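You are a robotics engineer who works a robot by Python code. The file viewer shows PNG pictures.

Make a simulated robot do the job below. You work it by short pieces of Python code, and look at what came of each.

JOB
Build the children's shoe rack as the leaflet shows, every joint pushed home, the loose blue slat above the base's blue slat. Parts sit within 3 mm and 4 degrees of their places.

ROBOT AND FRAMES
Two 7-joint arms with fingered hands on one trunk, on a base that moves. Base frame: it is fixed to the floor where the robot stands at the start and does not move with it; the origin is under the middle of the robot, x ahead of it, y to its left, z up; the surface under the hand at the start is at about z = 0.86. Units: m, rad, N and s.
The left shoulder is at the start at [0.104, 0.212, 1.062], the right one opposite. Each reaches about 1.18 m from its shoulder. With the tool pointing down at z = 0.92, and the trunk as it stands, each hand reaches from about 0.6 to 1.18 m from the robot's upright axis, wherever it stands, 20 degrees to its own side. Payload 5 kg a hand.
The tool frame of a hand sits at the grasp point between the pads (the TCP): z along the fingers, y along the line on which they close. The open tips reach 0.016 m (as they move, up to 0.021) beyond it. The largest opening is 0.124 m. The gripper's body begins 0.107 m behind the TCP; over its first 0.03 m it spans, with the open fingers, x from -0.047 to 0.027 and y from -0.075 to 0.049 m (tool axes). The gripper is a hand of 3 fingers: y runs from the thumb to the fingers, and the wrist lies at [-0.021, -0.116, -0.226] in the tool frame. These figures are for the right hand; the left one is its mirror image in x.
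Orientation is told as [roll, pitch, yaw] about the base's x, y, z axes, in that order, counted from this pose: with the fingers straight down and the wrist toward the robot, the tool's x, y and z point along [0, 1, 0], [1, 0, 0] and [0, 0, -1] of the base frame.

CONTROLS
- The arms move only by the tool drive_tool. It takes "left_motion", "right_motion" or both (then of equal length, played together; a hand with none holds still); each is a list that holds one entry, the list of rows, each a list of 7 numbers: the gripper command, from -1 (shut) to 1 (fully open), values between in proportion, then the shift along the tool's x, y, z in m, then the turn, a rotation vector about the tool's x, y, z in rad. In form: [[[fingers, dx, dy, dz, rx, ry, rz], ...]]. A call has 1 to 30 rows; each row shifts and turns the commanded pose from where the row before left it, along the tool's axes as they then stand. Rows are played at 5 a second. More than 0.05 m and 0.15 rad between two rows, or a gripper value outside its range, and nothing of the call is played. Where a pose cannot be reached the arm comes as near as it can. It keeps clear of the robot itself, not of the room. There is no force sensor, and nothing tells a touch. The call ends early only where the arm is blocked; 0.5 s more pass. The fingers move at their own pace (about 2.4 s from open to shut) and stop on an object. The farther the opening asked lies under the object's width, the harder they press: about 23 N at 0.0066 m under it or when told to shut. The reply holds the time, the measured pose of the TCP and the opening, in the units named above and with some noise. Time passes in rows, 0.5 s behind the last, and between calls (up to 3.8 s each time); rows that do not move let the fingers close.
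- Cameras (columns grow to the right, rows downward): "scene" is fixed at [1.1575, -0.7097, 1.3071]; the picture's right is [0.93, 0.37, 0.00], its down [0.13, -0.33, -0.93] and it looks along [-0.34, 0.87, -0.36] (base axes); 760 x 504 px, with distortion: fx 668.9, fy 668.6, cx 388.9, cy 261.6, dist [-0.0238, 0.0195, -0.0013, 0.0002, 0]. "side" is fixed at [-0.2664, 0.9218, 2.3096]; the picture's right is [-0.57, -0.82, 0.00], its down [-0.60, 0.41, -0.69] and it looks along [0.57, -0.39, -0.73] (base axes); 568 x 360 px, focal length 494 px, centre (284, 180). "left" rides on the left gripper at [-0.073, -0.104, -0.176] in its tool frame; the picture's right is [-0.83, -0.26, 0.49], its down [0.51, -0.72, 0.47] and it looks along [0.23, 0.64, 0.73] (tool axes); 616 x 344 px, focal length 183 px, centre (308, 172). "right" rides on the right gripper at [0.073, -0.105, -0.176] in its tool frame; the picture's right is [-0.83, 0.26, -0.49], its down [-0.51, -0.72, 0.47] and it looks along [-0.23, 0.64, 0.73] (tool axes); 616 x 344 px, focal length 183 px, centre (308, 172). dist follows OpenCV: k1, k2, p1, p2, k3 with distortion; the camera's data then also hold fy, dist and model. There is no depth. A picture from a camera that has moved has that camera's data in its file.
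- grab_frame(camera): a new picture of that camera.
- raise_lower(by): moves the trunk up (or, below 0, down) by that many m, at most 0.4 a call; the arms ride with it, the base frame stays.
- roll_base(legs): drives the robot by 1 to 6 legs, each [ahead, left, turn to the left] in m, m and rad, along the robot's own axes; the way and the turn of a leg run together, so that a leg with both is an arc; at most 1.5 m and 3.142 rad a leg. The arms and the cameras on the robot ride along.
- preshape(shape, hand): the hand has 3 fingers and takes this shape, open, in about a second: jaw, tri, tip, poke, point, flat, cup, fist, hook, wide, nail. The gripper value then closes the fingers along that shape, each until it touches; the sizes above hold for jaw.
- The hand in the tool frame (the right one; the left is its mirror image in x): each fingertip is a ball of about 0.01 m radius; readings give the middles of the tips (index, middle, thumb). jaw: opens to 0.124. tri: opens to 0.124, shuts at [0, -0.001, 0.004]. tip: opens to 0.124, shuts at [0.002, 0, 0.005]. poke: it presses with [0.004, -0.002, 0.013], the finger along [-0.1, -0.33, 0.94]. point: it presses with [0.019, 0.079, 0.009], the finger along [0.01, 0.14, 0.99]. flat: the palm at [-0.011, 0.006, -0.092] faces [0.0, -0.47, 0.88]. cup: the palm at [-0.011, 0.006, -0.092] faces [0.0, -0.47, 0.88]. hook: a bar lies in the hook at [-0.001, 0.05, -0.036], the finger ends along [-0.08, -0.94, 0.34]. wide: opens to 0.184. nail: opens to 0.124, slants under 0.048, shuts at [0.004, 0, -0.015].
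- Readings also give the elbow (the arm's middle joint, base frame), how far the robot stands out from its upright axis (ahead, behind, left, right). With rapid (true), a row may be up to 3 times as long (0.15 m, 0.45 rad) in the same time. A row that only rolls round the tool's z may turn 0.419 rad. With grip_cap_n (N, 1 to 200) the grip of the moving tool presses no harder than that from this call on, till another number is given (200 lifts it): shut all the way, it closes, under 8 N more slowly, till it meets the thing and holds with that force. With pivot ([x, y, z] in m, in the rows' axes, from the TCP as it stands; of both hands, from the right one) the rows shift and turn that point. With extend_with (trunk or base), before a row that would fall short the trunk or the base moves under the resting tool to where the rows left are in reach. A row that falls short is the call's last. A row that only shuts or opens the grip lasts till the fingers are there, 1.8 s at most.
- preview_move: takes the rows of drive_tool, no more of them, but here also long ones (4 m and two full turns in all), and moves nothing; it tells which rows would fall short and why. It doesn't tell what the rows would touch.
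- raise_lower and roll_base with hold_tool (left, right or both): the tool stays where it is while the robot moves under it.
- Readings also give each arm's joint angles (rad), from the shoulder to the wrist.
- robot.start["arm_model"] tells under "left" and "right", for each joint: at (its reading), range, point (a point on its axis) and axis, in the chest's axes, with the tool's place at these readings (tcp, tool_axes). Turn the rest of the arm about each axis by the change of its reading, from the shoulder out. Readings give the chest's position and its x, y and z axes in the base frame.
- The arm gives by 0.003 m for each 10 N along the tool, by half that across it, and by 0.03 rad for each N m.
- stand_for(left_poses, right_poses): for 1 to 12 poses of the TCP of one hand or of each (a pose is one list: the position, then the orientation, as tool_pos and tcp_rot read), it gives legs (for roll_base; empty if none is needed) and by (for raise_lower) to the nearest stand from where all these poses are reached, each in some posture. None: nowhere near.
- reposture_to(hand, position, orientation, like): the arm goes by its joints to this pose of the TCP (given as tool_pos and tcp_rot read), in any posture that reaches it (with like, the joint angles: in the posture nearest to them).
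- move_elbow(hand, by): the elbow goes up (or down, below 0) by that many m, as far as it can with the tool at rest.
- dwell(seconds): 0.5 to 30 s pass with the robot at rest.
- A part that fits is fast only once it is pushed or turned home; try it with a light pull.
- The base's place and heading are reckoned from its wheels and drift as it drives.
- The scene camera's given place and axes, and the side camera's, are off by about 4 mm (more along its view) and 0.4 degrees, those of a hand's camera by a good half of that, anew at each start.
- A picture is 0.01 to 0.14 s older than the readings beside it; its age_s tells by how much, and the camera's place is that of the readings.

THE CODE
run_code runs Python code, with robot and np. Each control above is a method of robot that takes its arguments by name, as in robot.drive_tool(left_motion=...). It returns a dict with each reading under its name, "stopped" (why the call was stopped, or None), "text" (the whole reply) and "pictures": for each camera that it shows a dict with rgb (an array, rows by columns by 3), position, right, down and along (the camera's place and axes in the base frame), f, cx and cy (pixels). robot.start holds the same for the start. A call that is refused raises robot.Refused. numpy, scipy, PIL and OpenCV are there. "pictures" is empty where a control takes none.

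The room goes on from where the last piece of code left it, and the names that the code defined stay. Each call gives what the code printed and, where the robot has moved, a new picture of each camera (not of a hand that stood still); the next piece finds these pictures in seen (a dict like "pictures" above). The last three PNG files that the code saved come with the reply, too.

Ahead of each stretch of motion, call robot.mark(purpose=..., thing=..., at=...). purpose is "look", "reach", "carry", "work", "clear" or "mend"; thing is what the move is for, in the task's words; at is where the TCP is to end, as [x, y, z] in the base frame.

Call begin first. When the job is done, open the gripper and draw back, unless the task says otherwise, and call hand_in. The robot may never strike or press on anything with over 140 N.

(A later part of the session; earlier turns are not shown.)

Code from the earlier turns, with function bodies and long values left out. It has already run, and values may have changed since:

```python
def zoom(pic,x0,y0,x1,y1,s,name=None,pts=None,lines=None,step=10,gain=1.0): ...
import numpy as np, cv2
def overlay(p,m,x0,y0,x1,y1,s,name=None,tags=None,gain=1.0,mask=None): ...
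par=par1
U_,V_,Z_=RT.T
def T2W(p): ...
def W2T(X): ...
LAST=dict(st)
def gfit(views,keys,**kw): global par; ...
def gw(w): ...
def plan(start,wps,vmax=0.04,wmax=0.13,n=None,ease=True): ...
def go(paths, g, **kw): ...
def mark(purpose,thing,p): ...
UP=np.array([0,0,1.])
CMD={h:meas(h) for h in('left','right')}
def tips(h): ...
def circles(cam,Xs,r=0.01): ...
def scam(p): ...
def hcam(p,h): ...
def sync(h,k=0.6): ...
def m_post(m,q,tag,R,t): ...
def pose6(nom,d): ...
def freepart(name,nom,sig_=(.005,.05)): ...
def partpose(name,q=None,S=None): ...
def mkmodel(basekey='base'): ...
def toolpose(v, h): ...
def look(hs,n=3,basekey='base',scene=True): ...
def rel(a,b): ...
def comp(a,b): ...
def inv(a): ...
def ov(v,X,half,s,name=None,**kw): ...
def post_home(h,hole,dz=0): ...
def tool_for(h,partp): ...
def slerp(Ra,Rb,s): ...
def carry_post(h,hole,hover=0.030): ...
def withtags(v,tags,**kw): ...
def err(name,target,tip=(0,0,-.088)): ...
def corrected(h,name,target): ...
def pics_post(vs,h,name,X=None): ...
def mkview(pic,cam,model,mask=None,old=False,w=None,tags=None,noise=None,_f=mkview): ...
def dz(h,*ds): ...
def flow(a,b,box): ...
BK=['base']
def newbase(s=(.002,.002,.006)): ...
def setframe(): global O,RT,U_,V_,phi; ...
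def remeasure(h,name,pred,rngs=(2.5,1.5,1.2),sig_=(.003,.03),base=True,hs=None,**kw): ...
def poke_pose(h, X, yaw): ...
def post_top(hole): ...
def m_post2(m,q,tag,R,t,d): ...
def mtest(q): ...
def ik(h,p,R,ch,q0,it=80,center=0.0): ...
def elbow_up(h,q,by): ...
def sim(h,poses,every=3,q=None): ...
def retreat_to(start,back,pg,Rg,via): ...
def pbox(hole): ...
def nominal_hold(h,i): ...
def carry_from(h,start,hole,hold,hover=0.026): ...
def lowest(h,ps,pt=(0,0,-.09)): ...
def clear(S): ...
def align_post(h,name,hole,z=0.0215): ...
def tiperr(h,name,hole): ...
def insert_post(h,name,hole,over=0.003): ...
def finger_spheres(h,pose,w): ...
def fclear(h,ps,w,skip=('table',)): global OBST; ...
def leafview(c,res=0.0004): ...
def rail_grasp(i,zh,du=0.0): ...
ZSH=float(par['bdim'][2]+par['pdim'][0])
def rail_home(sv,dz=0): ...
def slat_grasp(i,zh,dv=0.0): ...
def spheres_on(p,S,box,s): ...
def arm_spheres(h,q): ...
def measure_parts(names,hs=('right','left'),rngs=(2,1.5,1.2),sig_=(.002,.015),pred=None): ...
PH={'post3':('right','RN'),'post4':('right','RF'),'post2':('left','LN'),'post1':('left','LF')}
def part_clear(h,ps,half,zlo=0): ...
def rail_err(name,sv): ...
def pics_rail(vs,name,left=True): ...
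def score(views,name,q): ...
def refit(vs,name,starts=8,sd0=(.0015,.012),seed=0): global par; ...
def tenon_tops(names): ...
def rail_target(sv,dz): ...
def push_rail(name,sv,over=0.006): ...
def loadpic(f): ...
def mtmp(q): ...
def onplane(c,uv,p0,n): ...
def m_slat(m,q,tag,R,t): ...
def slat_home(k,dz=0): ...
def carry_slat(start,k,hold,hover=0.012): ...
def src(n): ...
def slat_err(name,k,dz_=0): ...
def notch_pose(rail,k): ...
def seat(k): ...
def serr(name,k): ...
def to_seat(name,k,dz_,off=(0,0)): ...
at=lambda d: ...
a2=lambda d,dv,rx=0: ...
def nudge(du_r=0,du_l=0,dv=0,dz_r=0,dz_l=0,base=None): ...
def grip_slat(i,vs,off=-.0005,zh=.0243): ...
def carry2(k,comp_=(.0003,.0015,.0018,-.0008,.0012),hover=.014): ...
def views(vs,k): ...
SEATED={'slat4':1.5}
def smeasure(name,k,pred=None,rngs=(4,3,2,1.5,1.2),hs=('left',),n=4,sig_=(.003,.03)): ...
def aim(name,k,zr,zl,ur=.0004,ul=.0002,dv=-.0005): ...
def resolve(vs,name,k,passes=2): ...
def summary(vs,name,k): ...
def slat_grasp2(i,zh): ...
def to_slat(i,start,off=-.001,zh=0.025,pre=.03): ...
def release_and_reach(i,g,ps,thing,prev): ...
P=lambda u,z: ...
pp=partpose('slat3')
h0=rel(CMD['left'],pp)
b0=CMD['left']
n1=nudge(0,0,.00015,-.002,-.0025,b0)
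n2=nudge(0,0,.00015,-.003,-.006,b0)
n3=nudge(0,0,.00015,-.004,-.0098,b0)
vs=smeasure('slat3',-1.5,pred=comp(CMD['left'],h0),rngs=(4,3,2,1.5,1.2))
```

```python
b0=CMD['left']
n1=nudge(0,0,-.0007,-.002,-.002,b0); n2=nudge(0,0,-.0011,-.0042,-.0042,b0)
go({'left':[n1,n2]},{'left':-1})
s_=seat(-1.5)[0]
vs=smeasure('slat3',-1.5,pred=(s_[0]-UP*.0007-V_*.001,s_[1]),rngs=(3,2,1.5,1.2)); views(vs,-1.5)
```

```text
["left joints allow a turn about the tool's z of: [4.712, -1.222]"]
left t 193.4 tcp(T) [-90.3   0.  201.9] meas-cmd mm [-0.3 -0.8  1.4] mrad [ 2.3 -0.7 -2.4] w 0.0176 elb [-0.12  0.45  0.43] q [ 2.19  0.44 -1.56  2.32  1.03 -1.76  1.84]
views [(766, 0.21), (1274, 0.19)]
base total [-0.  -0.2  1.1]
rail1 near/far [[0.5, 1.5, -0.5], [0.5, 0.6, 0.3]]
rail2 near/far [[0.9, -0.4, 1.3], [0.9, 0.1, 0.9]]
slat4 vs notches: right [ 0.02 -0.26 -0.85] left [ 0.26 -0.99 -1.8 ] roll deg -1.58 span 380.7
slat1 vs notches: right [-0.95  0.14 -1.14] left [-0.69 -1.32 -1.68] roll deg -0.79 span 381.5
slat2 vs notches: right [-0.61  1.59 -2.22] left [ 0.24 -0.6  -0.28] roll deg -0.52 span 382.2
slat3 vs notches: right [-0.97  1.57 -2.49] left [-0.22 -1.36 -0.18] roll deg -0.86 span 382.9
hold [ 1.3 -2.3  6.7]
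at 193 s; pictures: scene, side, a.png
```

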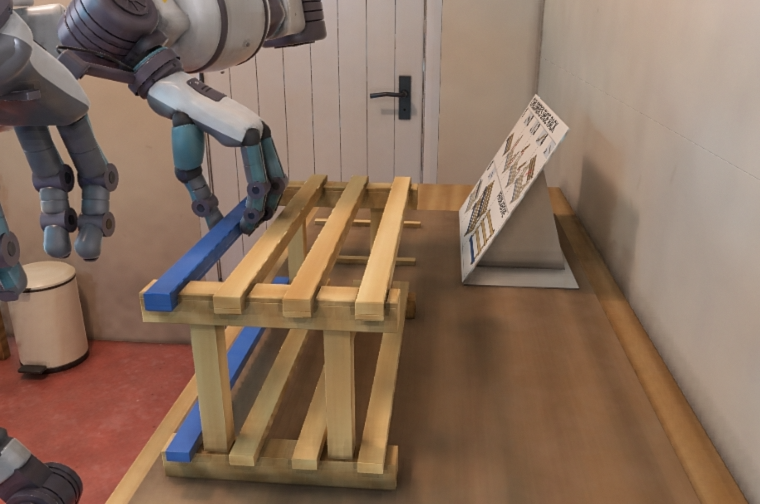

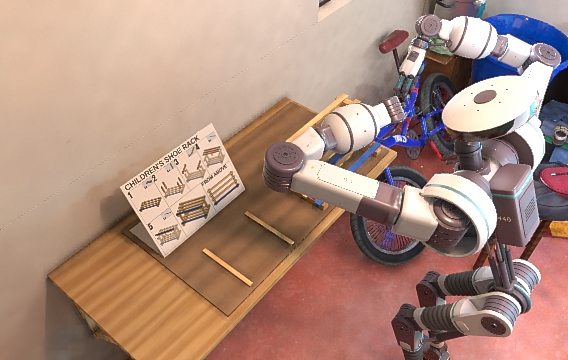

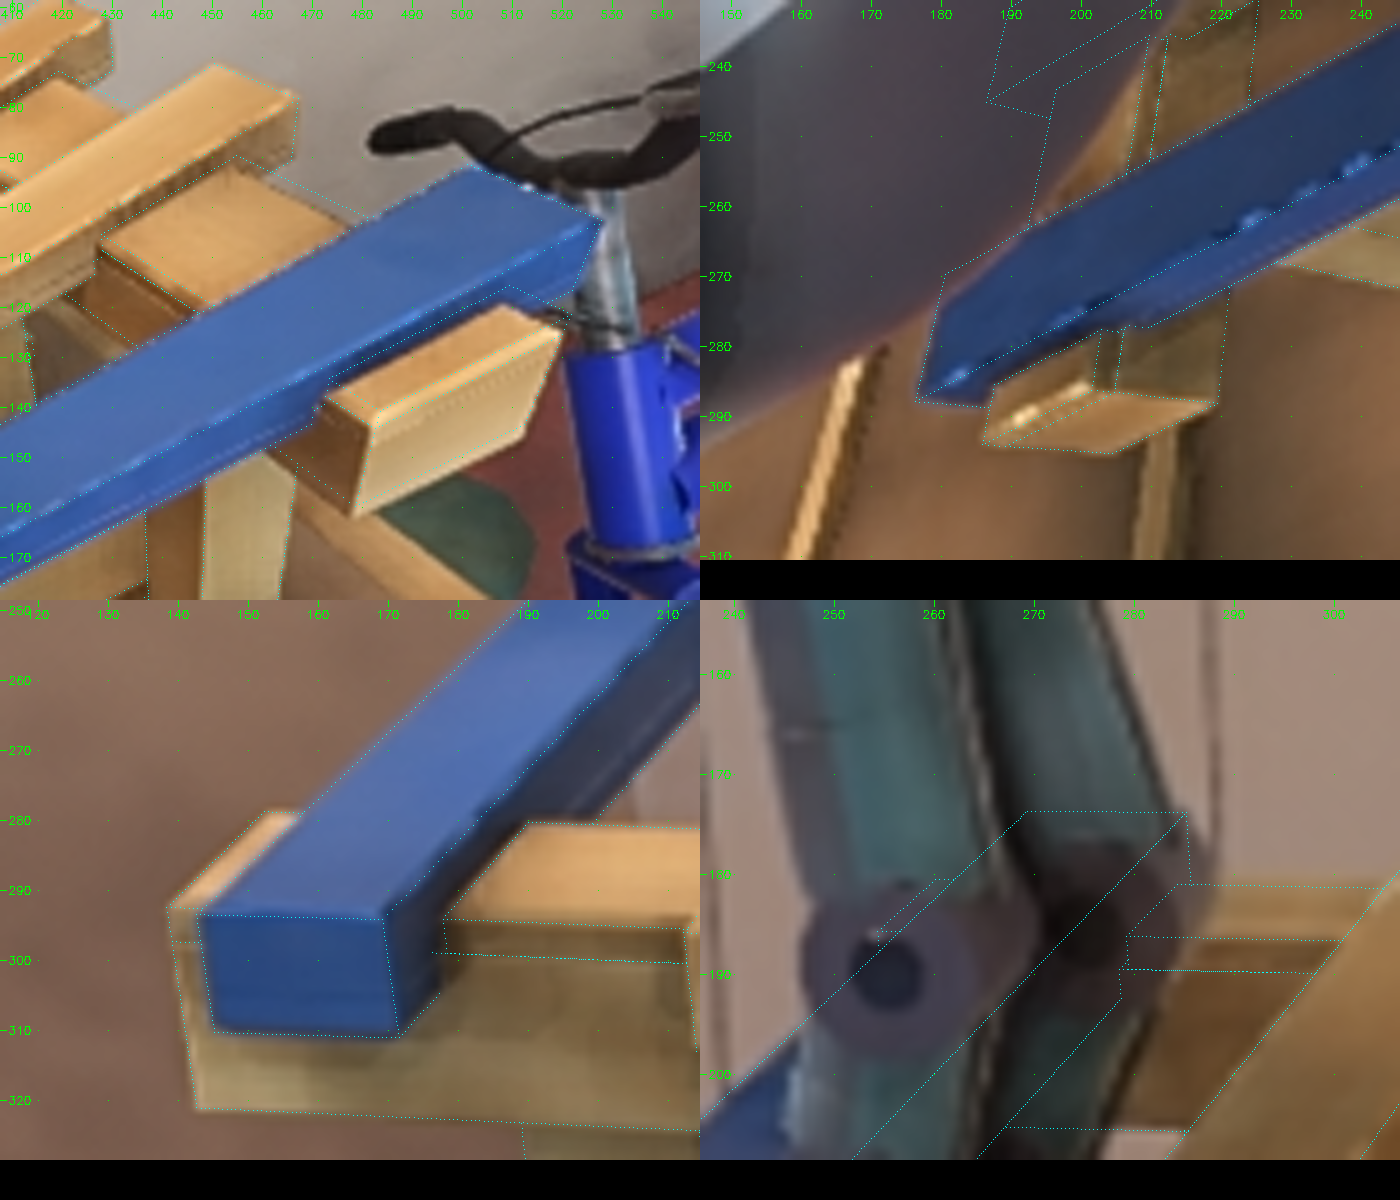

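```python
resolve(vs,'slat3',-1.5,1)
SEATED['slat3']=-1.5
st_=CMD['left']; a=W2T(st_[0])
end=(T2W([-.085,.03,.335]),st_[1])
ps=plan(st_,[(T2W([a[0]-.002,a[1],.245]),st_[1]),end],vmax=.04)
sim('left',ps,every=0)
mark('clear','blue slat',end[0])
go({'left':dz('left',0)},{'left':gw(.028)})
assert LAST['left_gripper_width']>.026
ps=ps+[ps[-1]]
go({'left':ps},{'left':[gw(.028)]*2+[gw(.06)]*(len(ps)-2)})
```

```text
views [(792, 0.18), (1281, 0.2)]
base total [-0.  -0.2  1.2] cam noise [-0.2 -1.8 -0.5 -0.2  0.3 -1.7]
rail1 near/far [[0.7, 1.2, -0.4], [0.7, 0.5, 0.4]]
rail2 near/far [[-0.0, 1.3, 0.4], [-0.0, 0.9, 0.6]]
slat4 vs notches: right [ 0.95 -0.77 -0.71] left [ 0.15 -0.89 -1.95] roll deg -1.57 span 380.1
slat1 vs notches: right [ 0.14 -0.96 -0.65] left [-0.87 -1.2  -1.71] roll deg -0.79 span 380.2
slat2 vs notches: right [ 0.6  -0.33 -1.28] left [ 0.14 -0.7  -0.24] roll deg -0.50 span 380.4
slat3 vs notches: right [ 0.44 -1.2  -1.09] left [-0.24 -1.7  -0.08] roll deg -0.82 span 380.5
hold [ 0.8 -2.6  6.3]
left 6 rows; worst clearance 0.079 hand/top2 row 0 max err 0.0001
["left joints allow a turn about the tool's z of: [4.712, -1.222]"]
left t 194.9 tcp(T) [-89.4   0.9 201.7] meas-cmd mm [0.6 0.1 1.2] mrad [ 2.3 -0.7 -2.4] w 0.0279 elb [-0.12  0.45  0.43] q [ 2.19  0.44 -1.56  2.32  1.03 -1.76  1.84]
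["left joints allow a turn about the tool's z of: [4.538, -1.571]"]
left t 196.7 tcp(T) [-85.2  29.5 336.6] meas-cmd mm [-0.2 -0.5  1.6] mrad [ 2.3 -0.7 -2.4] w 0.0578 elb [-0.16  0.49  0.52] q [ 2.41  0.52 -1.43  2.26  1.3  -1.74  1.71]
at 197 s; pictures: scene, left, side
```

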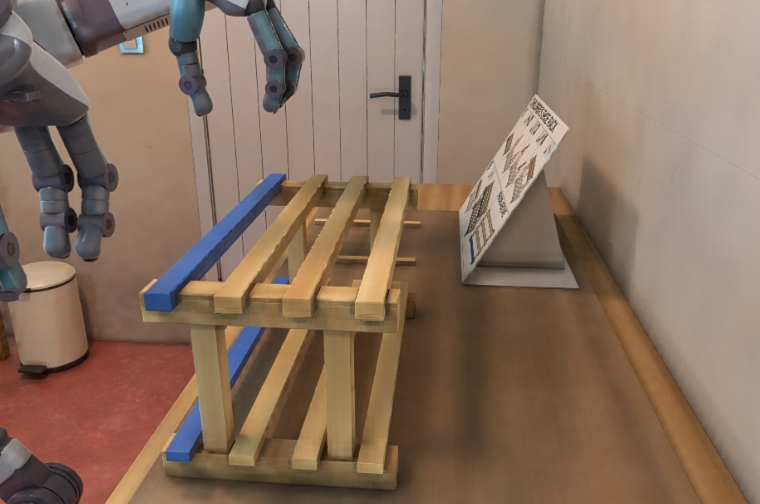

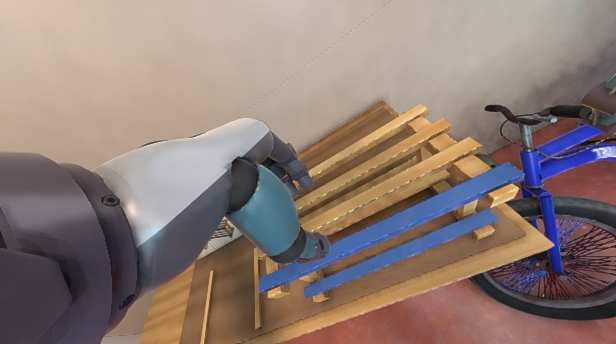

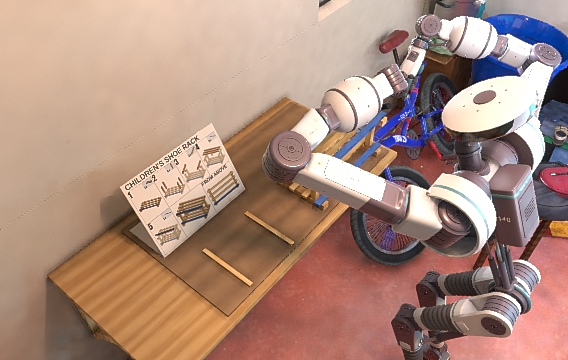

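```python
names=['post1','post2','post3','post4','rail1','rail2']+list(SEATED)
keys=[freepart(n_,partpose(n_),(.0015,.012)) for n_ in names]+[newbase()]
vs=look(['left','right'],n=6,basekey=BK[-1])
for i in range(2):
    for k_ in keys[:-1]: par[k_]=np.zeros(6)
    sd=gfit(list(vs.values()),keys,rngs=(3,2,1.5,1.2)); setframe()
print('base total',((par[BK[-1]]-par['base'])*1000).round(1))
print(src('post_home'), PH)
for n_ in names[:4]:
    t,R=partpose(n_); c=W2T(t); nom=np.array([np.sign(c[0])*.0611,np.sign(c[1])*.19,ZSH-.07])
    print(n_,'centre err mm',((c-nom)*1000).round(1),'tilt deg %.2f'%np.degrees(np.arccos(abs(R[2,2]))),'yaw %.2f'%((np.degrees(np.arctan2((R[:,0]@V_),(R[:,0]@U_)))+45)%90-45))
rail_err('rail1',1); rail_err('rail2',-1)
for n_,k_ in SEATED.items(): slat_err(n_,k_)
c=vs['scene']['cam'](par); overlay(c,vs['scene']['model'](par),130,160,430,500,4,'a.png')
zoom(c,130,265,420,345,5,'b.png',step=0); zoom(c,245,160,430,225,8,'c.png',step=0);
```

```text
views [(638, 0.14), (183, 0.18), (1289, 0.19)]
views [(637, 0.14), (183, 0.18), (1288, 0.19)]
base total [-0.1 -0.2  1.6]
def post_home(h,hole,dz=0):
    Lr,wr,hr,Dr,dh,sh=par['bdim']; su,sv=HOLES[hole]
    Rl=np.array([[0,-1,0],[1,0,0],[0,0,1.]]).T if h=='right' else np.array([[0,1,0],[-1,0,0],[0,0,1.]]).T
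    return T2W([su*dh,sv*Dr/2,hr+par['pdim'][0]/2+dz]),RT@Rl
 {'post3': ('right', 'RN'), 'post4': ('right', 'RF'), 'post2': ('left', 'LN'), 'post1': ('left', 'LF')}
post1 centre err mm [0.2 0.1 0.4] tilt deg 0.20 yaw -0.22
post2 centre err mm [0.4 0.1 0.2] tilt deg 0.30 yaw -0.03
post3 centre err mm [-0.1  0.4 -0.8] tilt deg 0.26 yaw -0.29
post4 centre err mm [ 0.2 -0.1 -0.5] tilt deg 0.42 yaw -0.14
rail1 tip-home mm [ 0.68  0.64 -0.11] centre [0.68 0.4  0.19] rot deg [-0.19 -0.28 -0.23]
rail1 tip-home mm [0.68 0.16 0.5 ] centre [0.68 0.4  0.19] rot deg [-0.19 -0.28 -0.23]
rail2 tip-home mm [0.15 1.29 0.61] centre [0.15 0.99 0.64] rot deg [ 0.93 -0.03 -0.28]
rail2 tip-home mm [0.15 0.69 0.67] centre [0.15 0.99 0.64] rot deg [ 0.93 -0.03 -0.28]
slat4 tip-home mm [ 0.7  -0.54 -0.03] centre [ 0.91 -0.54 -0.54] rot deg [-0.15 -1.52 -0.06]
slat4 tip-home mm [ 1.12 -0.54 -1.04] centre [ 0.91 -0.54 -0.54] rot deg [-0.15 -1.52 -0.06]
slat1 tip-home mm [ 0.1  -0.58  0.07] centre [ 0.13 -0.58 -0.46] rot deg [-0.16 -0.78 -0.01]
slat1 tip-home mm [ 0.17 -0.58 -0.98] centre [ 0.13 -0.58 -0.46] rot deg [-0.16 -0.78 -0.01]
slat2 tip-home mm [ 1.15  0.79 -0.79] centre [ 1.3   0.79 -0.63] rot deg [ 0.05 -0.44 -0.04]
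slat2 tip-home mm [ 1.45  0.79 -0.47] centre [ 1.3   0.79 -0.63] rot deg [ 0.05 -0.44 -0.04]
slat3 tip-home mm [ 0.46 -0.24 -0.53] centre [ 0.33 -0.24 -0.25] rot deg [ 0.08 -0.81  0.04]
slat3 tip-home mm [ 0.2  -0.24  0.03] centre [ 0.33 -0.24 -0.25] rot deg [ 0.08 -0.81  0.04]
at 197 s; pictures: a.png, b.png, c.png
```

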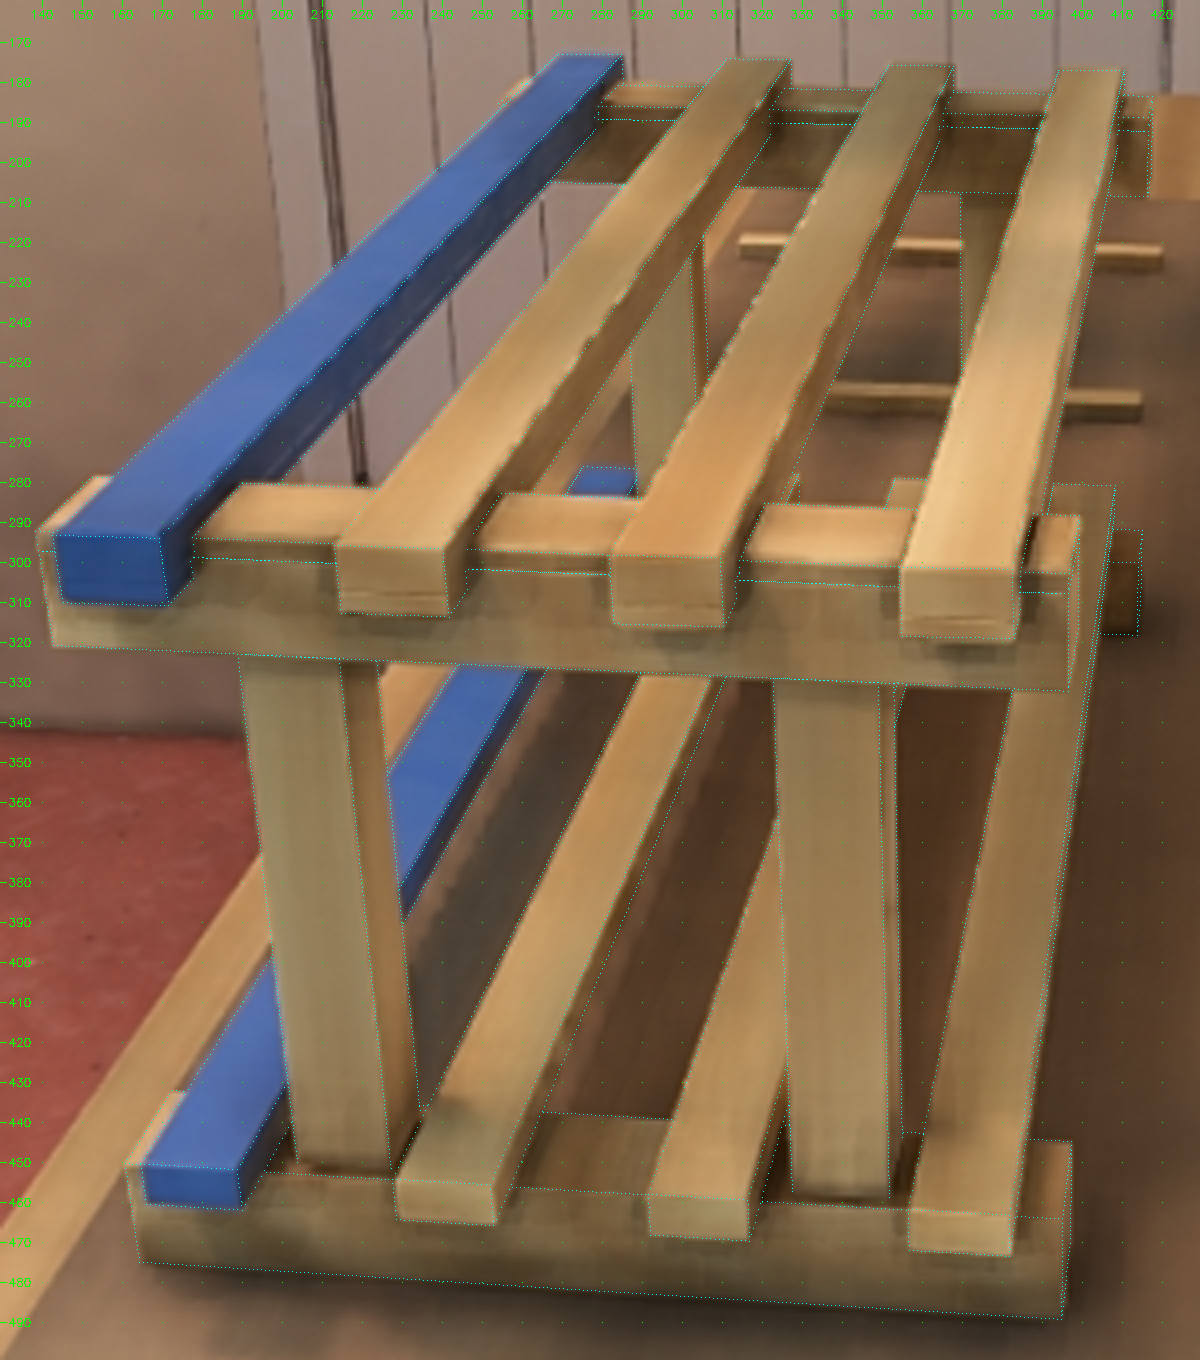

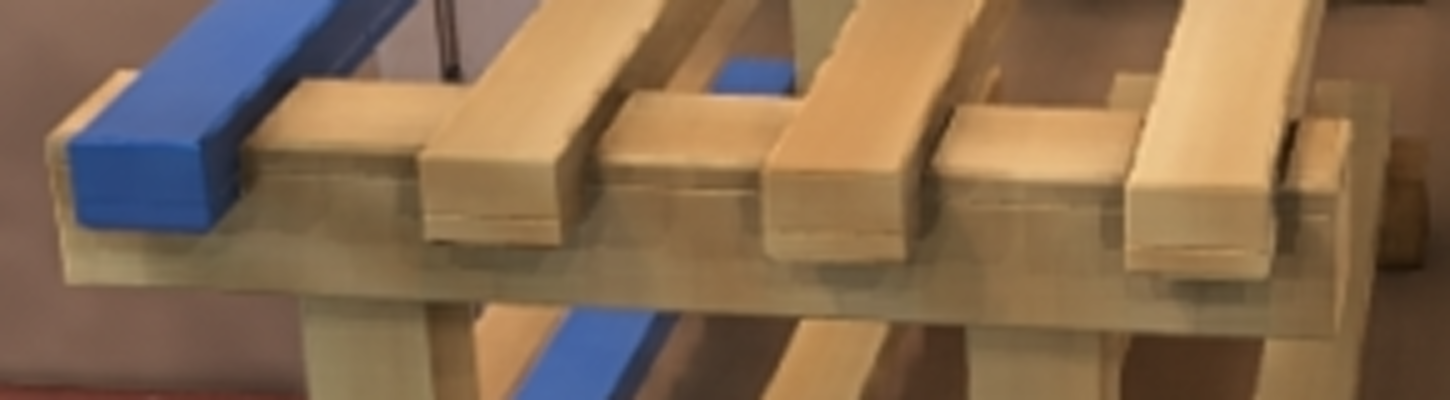

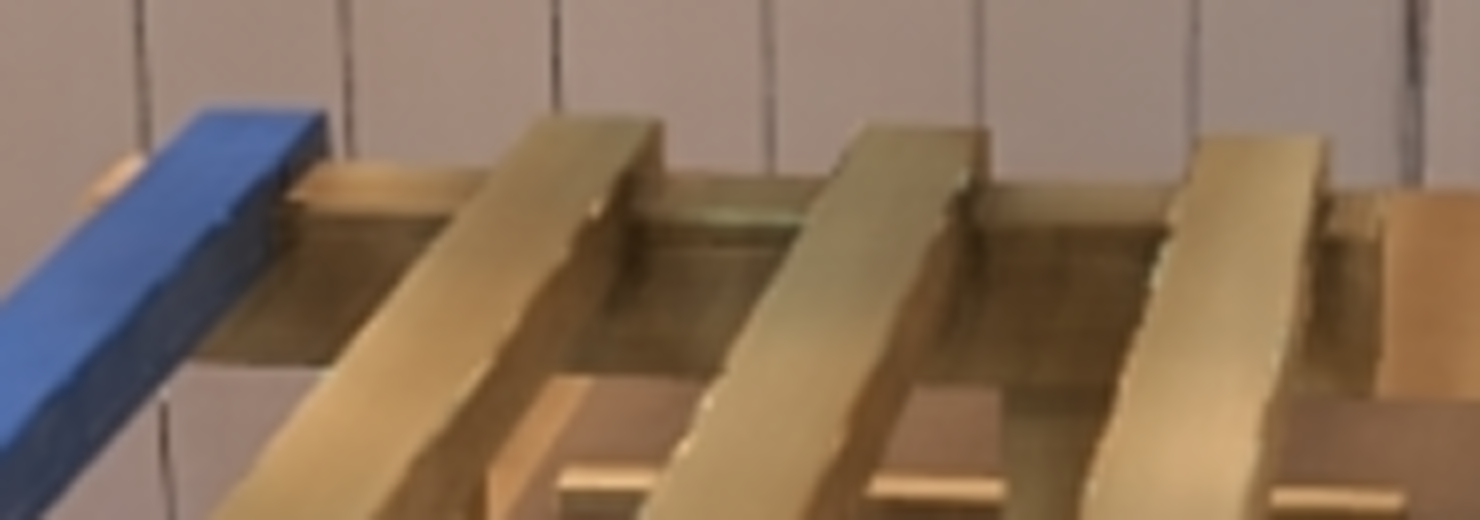

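Request:
hand_in()

```text
Handed in.
```

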